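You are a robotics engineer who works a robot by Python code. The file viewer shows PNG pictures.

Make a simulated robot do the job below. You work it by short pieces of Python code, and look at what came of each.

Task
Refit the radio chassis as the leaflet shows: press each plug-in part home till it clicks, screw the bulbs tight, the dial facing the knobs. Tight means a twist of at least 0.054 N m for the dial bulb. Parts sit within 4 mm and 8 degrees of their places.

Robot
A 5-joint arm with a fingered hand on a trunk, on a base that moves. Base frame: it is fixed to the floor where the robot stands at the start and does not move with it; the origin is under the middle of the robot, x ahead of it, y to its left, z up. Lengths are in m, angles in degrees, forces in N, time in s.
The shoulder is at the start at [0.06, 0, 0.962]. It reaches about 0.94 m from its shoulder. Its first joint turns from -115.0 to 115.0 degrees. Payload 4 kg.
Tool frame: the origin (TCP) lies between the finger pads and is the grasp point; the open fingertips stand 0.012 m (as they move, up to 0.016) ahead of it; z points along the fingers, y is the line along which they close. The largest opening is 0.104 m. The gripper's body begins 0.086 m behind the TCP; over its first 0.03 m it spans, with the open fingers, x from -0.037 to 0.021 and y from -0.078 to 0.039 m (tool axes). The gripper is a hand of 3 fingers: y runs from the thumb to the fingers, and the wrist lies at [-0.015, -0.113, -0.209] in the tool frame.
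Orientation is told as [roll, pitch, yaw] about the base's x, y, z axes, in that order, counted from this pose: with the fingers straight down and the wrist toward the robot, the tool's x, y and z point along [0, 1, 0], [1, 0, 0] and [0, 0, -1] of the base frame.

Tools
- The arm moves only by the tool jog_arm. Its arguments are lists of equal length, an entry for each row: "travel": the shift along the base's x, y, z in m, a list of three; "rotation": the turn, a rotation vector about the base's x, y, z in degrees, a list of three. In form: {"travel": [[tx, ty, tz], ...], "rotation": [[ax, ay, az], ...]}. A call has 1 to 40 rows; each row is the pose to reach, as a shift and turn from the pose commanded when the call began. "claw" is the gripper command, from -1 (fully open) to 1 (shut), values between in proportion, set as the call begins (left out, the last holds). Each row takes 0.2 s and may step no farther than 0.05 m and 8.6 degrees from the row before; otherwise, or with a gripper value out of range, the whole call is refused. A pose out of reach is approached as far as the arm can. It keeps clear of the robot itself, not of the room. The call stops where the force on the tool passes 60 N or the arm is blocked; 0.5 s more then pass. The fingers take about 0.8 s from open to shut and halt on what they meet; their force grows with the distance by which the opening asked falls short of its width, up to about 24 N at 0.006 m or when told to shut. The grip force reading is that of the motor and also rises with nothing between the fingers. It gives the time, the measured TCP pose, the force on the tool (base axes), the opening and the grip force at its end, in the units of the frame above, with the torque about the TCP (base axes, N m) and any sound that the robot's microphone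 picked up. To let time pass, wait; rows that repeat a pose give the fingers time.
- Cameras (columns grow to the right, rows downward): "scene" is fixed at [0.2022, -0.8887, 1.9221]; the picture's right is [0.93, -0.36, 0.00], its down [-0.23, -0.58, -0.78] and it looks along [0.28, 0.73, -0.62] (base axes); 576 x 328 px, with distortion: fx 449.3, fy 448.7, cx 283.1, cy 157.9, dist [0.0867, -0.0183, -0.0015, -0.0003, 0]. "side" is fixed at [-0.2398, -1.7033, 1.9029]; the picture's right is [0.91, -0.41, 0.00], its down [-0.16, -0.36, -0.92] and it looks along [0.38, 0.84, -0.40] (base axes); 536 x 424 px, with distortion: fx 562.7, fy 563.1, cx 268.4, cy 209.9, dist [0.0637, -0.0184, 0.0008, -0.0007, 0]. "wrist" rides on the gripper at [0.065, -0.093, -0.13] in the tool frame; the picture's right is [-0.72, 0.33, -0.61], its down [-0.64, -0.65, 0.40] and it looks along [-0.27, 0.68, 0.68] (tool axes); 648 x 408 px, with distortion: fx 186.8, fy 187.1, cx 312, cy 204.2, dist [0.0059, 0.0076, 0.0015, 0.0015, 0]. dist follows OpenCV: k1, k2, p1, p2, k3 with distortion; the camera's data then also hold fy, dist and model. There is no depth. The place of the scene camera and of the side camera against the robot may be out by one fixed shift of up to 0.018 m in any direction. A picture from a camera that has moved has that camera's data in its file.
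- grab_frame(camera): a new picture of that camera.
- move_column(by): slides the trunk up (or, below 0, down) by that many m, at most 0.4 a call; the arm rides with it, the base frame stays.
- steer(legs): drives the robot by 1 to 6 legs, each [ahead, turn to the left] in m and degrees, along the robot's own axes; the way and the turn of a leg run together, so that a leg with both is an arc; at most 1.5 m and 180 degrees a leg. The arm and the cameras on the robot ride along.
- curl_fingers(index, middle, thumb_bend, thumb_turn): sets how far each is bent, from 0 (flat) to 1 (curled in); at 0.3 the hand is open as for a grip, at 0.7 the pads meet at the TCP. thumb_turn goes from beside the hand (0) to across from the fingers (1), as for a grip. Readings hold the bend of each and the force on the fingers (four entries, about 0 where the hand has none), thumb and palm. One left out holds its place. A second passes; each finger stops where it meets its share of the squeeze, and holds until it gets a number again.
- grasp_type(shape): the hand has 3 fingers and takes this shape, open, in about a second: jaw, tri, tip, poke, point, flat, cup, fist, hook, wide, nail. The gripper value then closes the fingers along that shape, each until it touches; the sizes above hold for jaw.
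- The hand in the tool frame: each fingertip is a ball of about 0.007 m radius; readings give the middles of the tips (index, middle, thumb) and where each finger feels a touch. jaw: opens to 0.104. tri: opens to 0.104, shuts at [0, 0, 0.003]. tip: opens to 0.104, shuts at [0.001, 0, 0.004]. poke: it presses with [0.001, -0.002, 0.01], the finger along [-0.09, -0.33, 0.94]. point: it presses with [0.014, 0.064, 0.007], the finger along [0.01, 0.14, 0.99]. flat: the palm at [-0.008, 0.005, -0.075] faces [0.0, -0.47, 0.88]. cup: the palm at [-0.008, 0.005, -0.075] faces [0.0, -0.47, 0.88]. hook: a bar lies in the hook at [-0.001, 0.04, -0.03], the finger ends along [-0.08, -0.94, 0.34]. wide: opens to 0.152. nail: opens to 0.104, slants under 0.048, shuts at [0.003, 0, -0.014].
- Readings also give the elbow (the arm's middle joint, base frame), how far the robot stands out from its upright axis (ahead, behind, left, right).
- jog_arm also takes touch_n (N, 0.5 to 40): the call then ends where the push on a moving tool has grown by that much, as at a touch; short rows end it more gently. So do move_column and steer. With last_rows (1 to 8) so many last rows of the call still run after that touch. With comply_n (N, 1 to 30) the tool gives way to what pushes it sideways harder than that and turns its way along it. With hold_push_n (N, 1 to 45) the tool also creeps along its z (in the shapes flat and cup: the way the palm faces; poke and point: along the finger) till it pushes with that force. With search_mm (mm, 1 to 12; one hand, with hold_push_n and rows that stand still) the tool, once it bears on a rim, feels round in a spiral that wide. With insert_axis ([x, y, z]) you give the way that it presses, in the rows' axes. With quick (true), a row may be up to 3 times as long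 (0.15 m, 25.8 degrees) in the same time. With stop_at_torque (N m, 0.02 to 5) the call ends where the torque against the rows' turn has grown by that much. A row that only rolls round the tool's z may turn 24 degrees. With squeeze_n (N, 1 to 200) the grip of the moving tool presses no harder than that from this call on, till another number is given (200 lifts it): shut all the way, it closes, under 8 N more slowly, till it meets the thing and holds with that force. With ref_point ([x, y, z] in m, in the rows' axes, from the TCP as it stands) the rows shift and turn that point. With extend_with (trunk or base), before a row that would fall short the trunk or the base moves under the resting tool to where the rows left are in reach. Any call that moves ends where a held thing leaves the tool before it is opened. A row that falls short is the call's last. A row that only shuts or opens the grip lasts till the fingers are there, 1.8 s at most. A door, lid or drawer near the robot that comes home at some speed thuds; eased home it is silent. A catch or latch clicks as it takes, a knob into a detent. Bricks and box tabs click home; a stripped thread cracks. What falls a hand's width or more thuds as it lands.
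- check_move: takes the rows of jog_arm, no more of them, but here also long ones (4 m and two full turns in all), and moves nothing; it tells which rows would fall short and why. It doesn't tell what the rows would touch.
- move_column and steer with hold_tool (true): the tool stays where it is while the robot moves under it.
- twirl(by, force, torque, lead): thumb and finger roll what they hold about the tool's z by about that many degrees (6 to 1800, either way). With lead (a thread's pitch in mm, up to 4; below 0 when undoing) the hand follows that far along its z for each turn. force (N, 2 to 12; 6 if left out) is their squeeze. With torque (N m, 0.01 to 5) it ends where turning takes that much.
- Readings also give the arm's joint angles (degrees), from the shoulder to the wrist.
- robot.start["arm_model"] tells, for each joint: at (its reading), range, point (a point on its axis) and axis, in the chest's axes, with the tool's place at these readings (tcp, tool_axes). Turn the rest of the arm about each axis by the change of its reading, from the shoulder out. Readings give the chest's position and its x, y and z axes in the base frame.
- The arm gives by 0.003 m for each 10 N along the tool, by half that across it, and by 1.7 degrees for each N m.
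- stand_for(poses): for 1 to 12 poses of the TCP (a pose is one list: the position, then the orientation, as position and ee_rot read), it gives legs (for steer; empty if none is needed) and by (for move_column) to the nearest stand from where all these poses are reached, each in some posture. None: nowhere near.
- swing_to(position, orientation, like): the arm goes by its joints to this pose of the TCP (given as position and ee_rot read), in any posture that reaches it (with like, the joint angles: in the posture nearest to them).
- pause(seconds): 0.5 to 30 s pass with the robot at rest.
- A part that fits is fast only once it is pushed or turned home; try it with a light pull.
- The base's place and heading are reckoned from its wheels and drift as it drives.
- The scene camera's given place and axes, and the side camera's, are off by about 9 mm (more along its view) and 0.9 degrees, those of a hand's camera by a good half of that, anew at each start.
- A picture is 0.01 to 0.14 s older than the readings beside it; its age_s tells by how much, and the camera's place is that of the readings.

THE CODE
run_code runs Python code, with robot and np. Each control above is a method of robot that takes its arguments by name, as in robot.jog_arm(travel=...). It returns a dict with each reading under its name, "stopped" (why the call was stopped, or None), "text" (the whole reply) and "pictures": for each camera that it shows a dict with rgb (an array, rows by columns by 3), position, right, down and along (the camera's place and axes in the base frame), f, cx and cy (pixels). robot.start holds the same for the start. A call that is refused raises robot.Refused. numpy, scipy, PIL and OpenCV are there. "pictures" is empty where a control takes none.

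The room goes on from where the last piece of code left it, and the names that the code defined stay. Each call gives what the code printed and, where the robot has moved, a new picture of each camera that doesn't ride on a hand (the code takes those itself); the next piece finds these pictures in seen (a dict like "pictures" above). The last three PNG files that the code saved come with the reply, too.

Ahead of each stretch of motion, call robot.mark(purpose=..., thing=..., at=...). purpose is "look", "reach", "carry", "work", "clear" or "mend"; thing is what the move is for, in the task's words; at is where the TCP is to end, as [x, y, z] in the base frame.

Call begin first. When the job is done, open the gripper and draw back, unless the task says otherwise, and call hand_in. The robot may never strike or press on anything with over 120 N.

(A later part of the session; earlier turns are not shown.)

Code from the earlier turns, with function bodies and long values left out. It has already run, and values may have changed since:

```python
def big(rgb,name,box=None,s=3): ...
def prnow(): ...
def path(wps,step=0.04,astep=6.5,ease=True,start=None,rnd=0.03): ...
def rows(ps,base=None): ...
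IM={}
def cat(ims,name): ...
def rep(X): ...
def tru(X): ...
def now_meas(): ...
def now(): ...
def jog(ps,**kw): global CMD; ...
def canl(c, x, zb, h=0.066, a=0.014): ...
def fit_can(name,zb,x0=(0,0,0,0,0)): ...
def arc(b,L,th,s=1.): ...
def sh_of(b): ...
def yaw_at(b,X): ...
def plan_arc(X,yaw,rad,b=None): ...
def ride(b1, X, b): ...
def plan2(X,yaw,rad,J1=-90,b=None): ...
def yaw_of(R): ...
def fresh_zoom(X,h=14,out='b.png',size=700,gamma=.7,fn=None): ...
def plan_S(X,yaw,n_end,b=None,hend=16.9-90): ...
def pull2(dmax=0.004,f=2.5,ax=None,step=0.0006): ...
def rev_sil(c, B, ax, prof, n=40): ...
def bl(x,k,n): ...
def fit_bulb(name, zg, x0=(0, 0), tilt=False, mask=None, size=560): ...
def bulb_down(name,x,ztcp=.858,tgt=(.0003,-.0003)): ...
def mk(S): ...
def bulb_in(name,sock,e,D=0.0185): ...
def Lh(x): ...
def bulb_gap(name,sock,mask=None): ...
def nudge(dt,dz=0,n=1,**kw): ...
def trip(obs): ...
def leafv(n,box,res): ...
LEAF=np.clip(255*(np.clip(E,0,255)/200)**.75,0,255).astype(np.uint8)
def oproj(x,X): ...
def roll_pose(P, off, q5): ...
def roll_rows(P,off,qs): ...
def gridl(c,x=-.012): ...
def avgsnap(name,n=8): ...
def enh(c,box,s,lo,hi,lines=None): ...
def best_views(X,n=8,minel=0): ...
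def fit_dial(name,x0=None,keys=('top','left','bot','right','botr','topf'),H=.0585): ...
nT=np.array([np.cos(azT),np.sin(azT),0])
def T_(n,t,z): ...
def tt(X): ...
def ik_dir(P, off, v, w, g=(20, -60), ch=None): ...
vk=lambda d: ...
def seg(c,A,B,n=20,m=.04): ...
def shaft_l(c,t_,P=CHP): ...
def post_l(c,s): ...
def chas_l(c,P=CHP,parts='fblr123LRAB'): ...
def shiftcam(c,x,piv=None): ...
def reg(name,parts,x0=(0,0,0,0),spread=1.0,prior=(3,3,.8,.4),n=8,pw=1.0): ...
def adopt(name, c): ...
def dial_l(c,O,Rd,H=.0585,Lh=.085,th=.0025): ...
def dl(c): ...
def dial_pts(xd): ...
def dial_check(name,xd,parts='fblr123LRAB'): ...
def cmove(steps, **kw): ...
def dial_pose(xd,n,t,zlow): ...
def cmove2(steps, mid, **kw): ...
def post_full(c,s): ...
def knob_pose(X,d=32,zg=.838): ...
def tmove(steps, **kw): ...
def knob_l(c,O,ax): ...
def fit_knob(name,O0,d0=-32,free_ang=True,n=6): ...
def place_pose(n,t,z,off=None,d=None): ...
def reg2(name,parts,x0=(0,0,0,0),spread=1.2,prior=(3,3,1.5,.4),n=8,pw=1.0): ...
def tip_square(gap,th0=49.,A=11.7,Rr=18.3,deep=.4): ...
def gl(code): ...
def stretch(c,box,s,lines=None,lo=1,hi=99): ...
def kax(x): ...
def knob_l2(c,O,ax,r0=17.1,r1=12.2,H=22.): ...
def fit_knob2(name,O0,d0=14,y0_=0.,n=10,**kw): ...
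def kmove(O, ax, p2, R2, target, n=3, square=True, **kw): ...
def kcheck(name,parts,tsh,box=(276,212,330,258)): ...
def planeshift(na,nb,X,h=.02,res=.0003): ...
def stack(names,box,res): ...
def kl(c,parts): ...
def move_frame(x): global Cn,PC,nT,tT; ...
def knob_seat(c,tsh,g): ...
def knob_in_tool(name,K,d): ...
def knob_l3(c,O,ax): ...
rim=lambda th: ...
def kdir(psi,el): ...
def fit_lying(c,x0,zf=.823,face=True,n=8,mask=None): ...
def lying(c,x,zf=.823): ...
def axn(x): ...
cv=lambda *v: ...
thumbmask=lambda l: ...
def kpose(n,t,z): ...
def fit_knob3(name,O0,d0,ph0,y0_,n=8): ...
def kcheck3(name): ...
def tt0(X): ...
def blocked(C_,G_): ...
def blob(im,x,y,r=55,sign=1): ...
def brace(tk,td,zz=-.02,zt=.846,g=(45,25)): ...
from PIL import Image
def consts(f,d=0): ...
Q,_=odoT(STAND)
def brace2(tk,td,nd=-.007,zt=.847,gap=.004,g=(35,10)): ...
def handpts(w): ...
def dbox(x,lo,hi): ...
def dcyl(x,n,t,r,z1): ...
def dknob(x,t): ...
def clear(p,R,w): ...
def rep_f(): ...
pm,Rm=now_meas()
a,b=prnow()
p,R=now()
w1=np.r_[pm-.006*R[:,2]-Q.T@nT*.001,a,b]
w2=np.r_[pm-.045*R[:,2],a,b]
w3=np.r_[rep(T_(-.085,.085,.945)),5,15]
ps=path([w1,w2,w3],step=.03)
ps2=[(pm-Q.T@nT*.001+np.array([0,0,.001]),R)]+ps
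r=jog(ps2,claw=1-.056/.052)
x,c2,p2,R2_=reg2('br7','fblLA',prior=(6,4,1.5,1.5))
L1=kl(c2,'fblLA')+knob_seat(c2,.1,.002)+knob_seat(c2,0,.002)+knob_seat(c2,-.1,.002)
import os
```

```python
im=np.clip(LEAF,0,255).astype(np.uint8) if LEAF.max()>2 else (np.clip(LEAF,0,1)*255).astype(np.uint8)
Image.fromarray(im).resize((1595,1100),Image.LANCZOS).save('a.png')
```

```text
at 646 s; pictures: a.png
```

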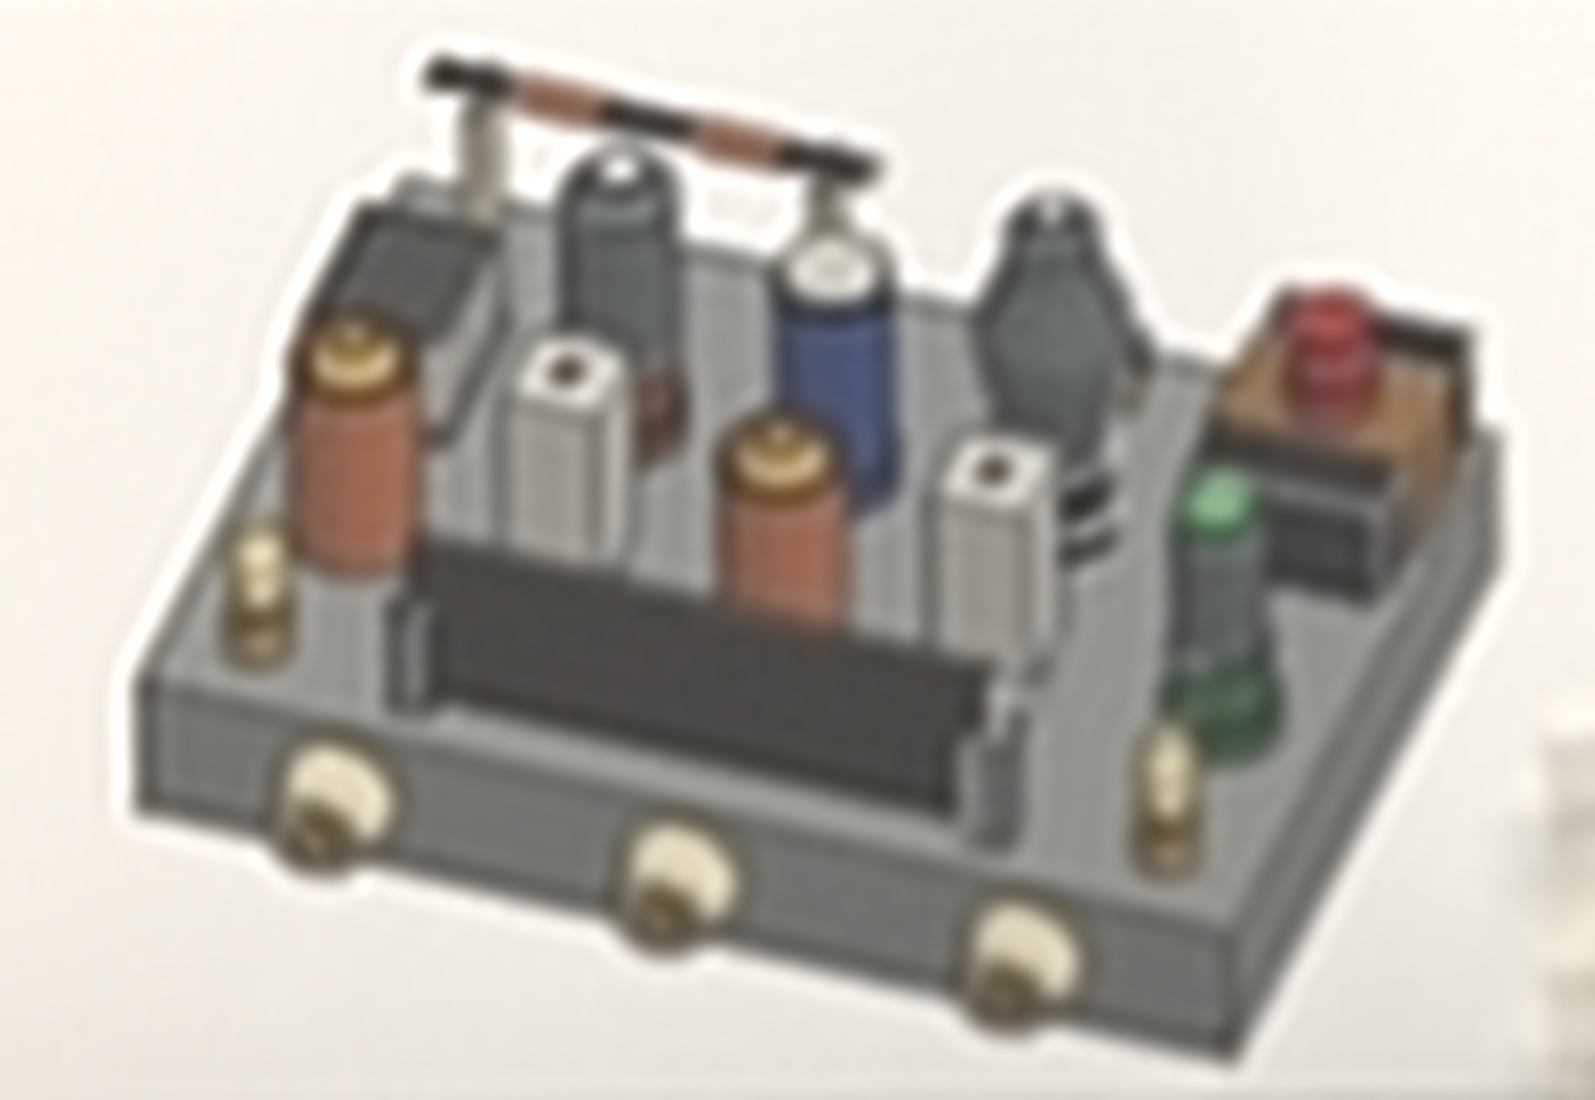

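```python
wf=np.r_[rep(T_(-.135,.0,1.0)),0,70]
ps=path([wf],step=.035,astep=7)
print(len(ps),min(min(v[0] for v in clear(P_i[0],P_i[1],.104).values()) for P_i in ps[1:]))
print([round(min(v[0] for v in clear(P_i[0],P_i[1],.104).values())*1000) for P_i in ps])
ck=robot.check_move(**rows(ps))['text'];print(ck)
```

```text
11 0.03150656542710315
[25, 32, 38, 45, 52, 61, 70, 79, 90, 98, 101]
every row is in reach
fingertips at the last pose, as now bent (base frame): [[0.445, 0.374, 0.986], [0.401, 0.359, 1.032], [0.39, 0.413, 1.009]]
at 646 s; pictures: scene, side
```

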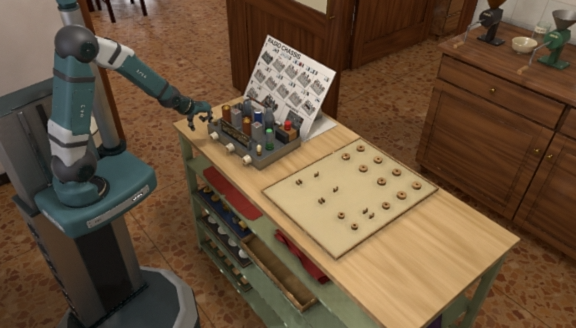

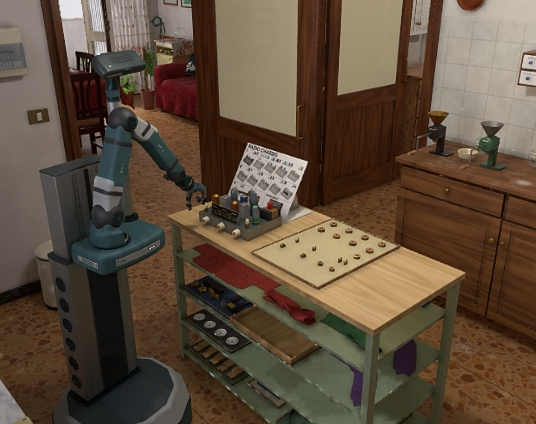

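```python
robot.mark(purpose='clear',thing='radio chassis',at=[float(v) for v in wf[:3]])
r=jog(ps,claw=-1)
avgsnap('fin',10)
x,c2,p2,R2_=reg2('fin','fbrlLRAB',prior=(6,4,1.5,1.5))
print(x)
L1=kl(c2,'fbrlLRAB')+knob_seat(c2,.1,.002)+knob_seat(c2,0,.002)+knob_seat(c2,-.1,.002)
big(c2['rgb'],'a.png',s=2)
pts=np.vstack([np.array(l) for l in L1]);print(pts.min(0),pts.max(0))
cat([stretch(c2,(60,130,300,400),5,lines=L1)],'b.png')
```

```text
t 648.5 p [0.4179, 0.3926, 1.0012] e [36.9, 18.4, -36.5] F [0.3, 0.5, -0.1] T [0.0, 0.02, 0.01] w 0.1001 g 0.1 ff [0.0, 0.1, 0.0, 0.0, 0.1, 0.0] stop None ["joints allow a turn about the tool's z of: [0.0, 0.0]"]
[-1.1009 -3.0556 -0.8077  1.2446]
[175.8147 145.394 ] [337.5639 267.1099]
at 648 s; pictures: scene, side, a.png, b.png
```

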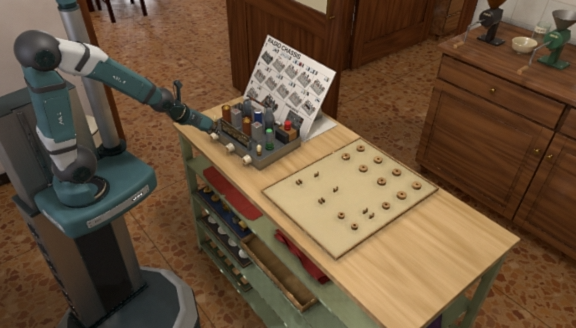

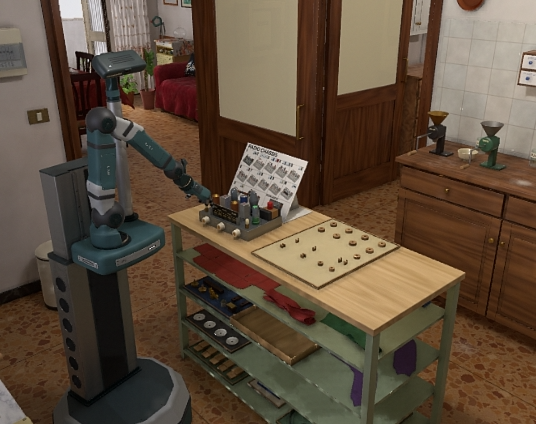

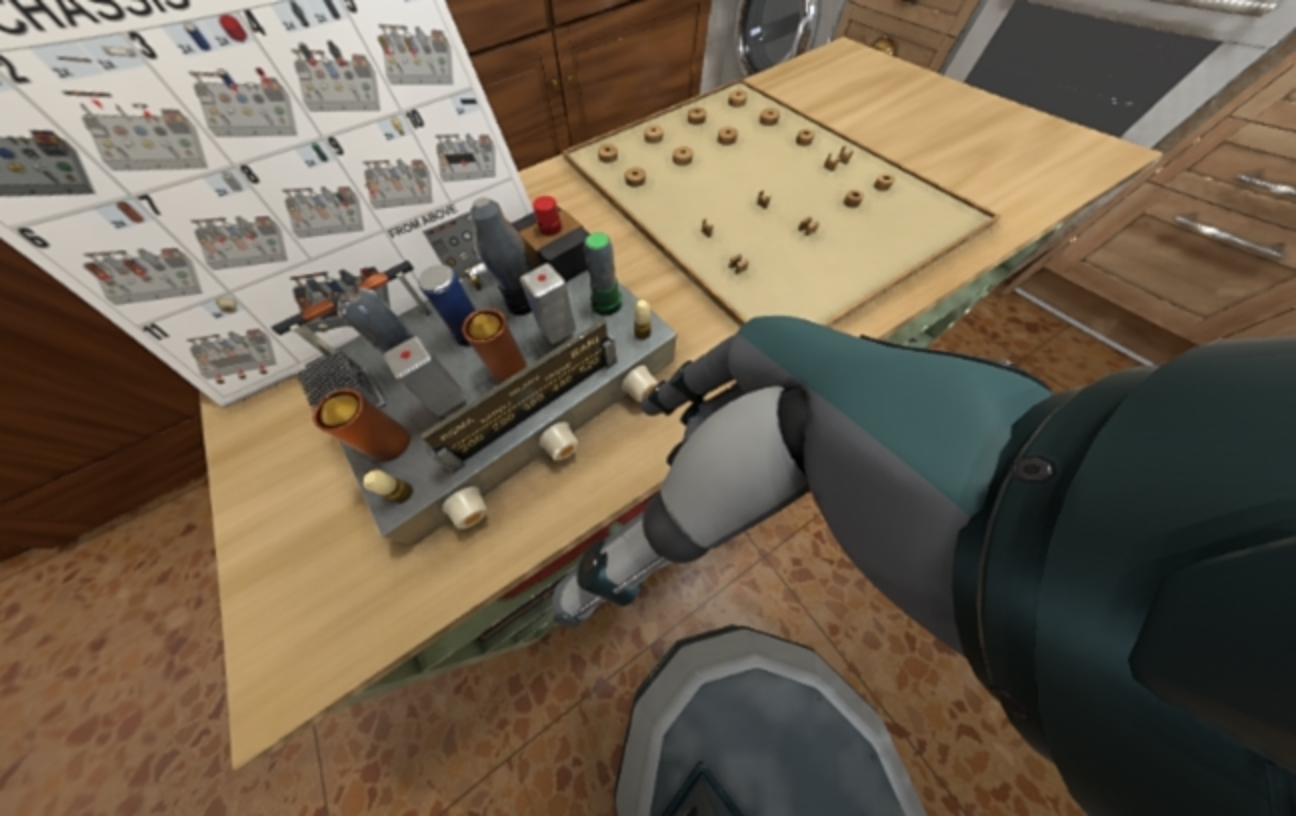

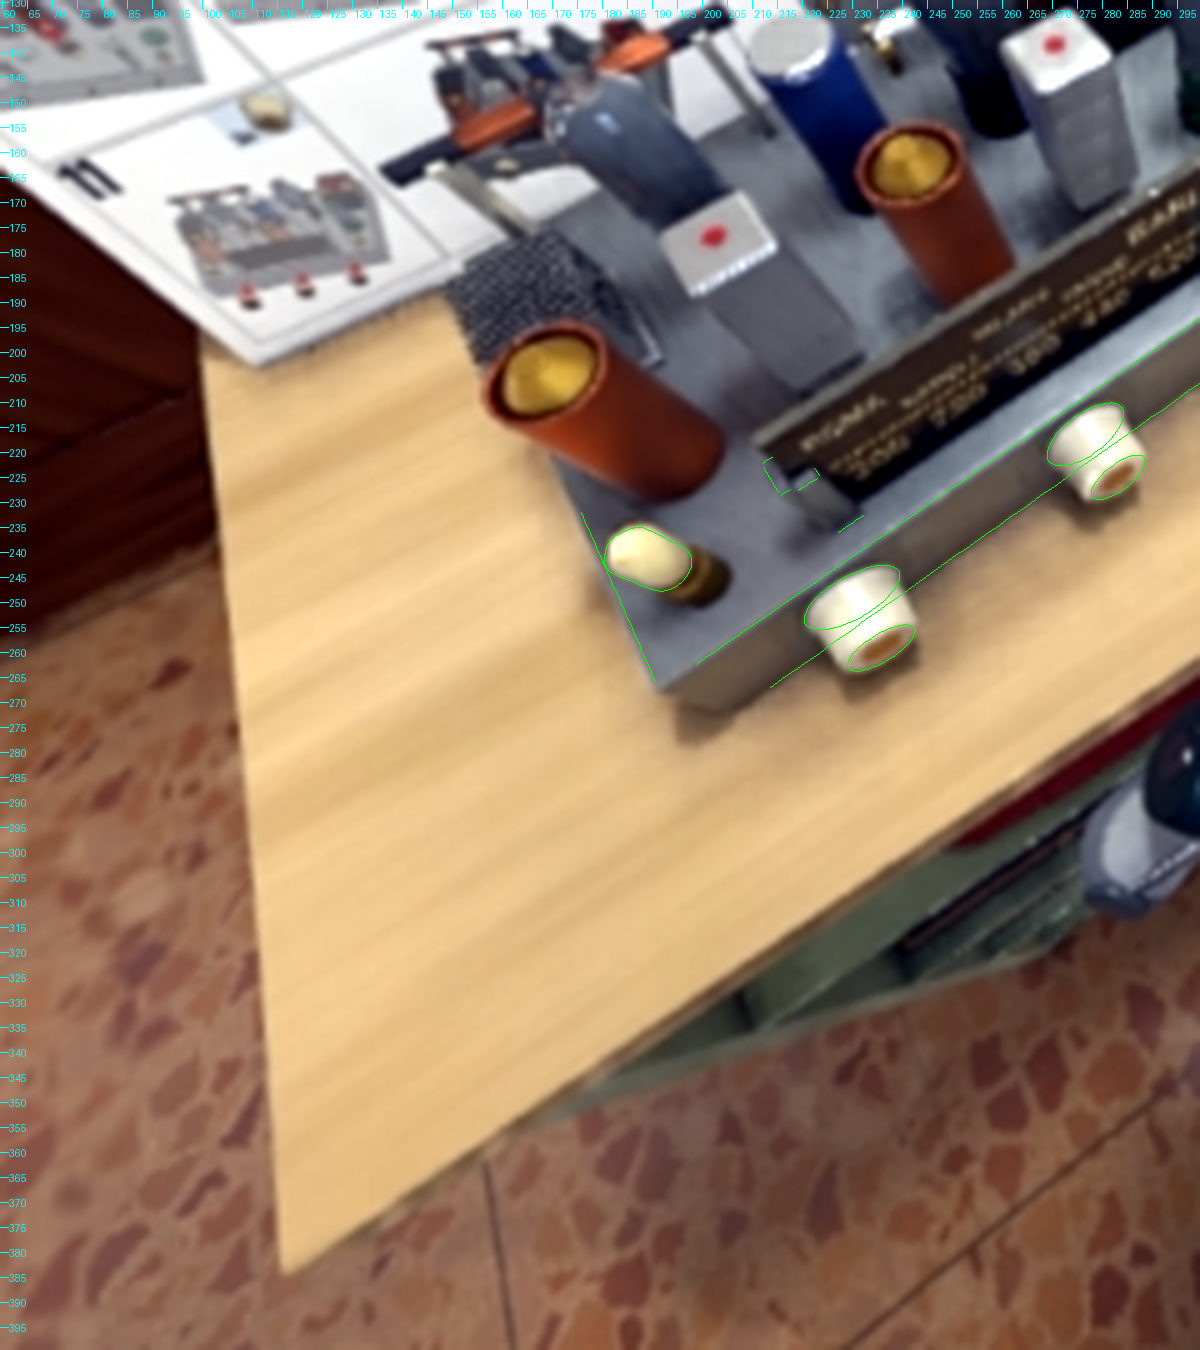

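```python
s0=robot.start['pictures']['scene']['rgb'];s1=robot.grab_frame(camera='scene')['pictures']['scene']['rgb']
bx=(165,25,450,265)
ims=[Image.fromarray(s).crop(bx).resize((855,720),Image.LANCZOS) for s in (s0,s1)]
o=Image.new('RGB',(1710,720));o.paste(ims[0],(0,0));o.paste(ims[1],(855,0));o.save('a.png')
big(c2['rgb'],'b.png',box=(125,85,350,280),s=6)
```

```text
at 648 s; pictures: a.png, b.png
```

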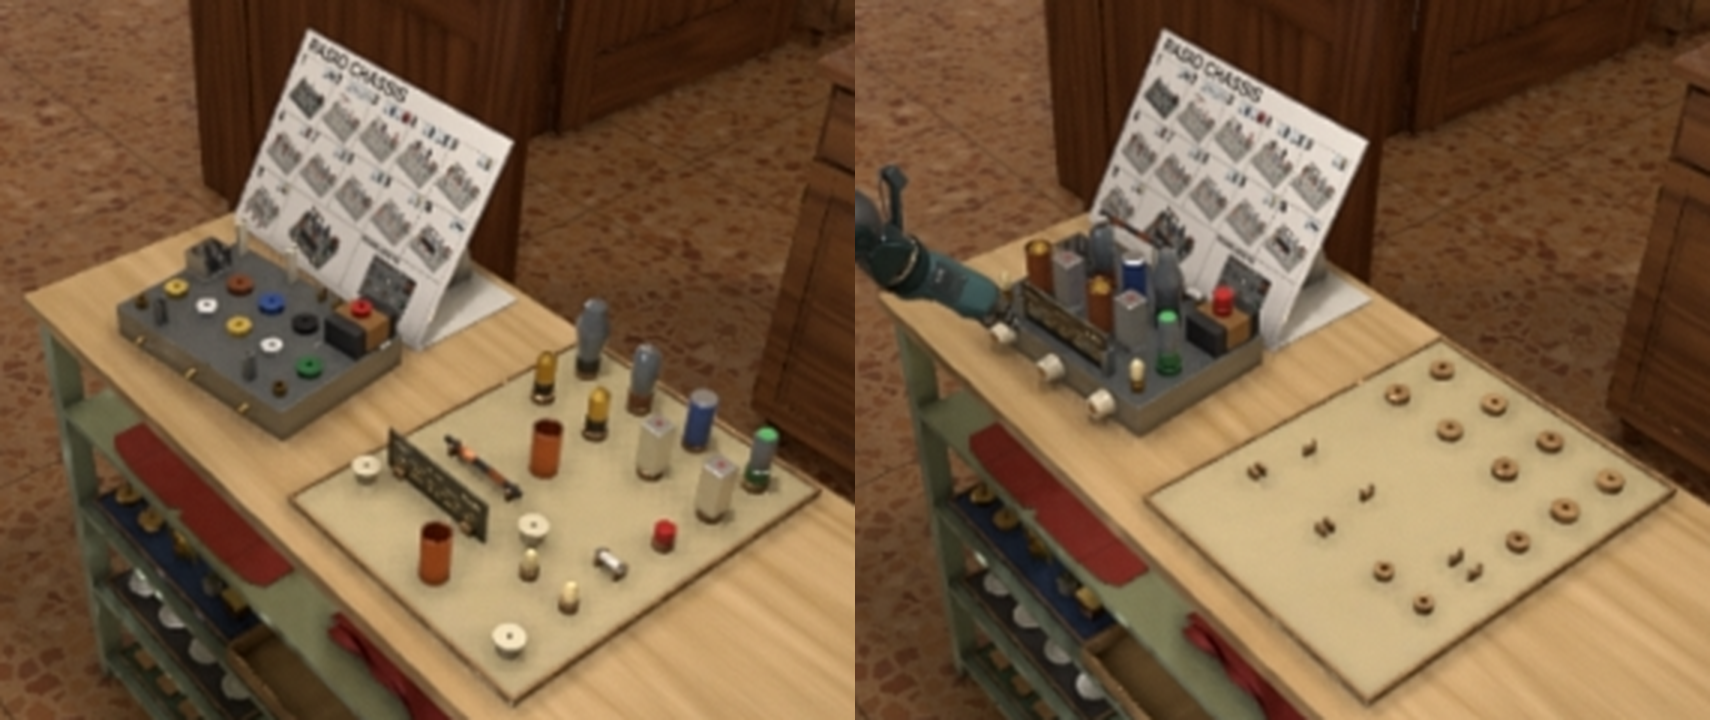

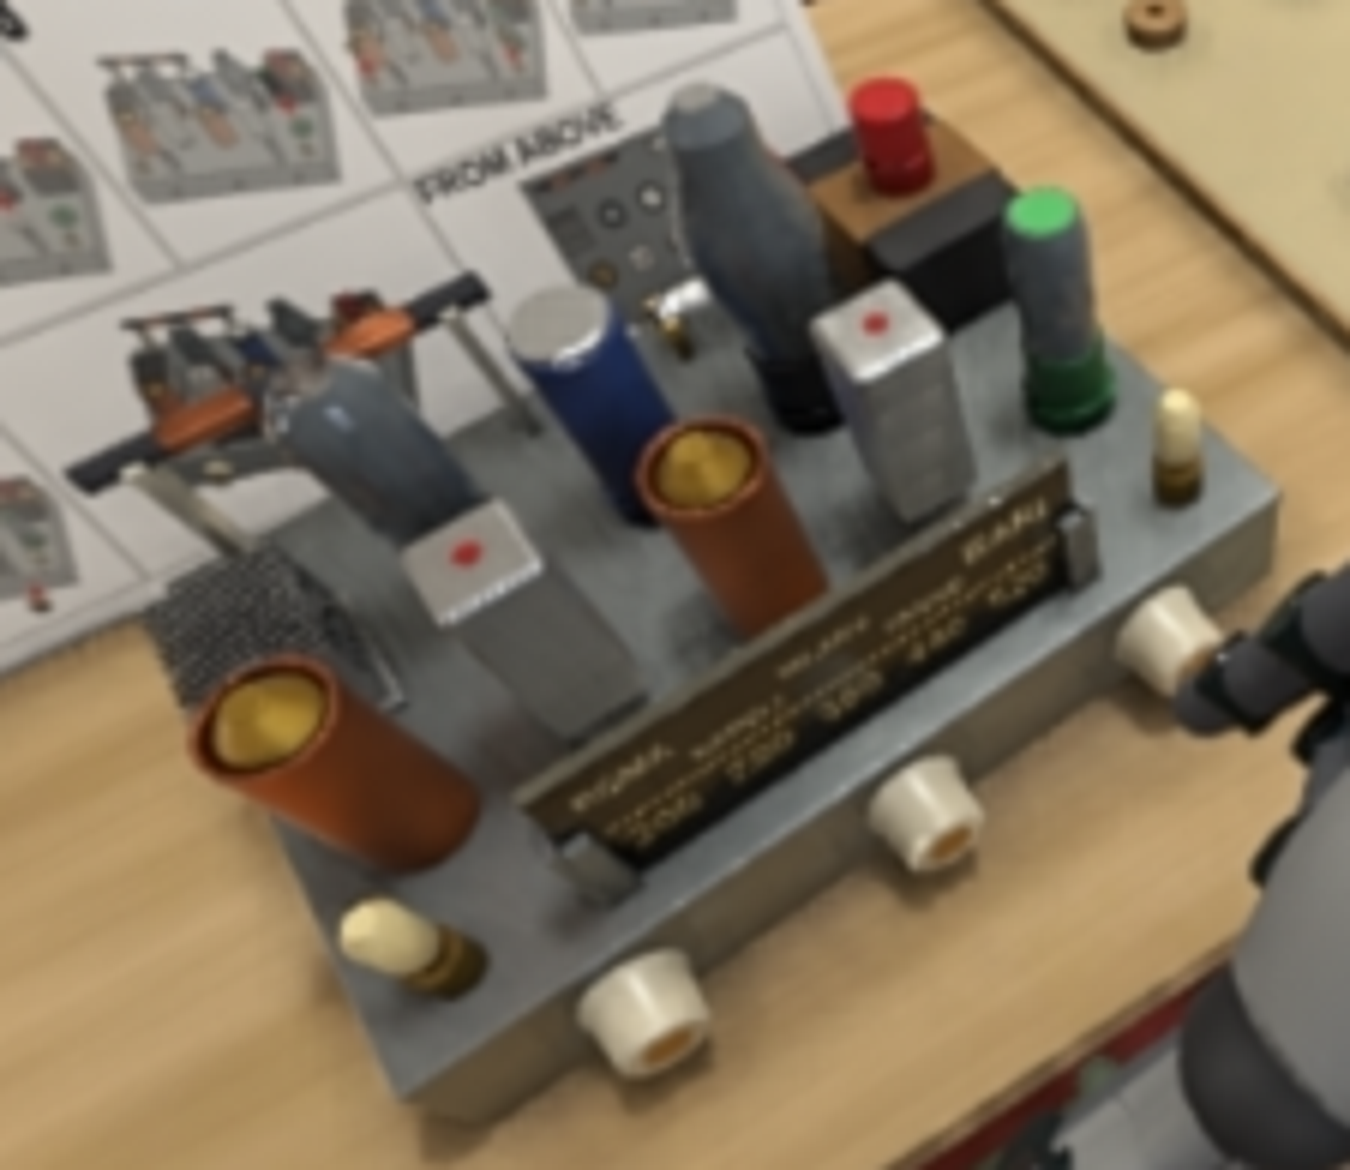

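Request:
hand_in()

```text
Handed in.
```

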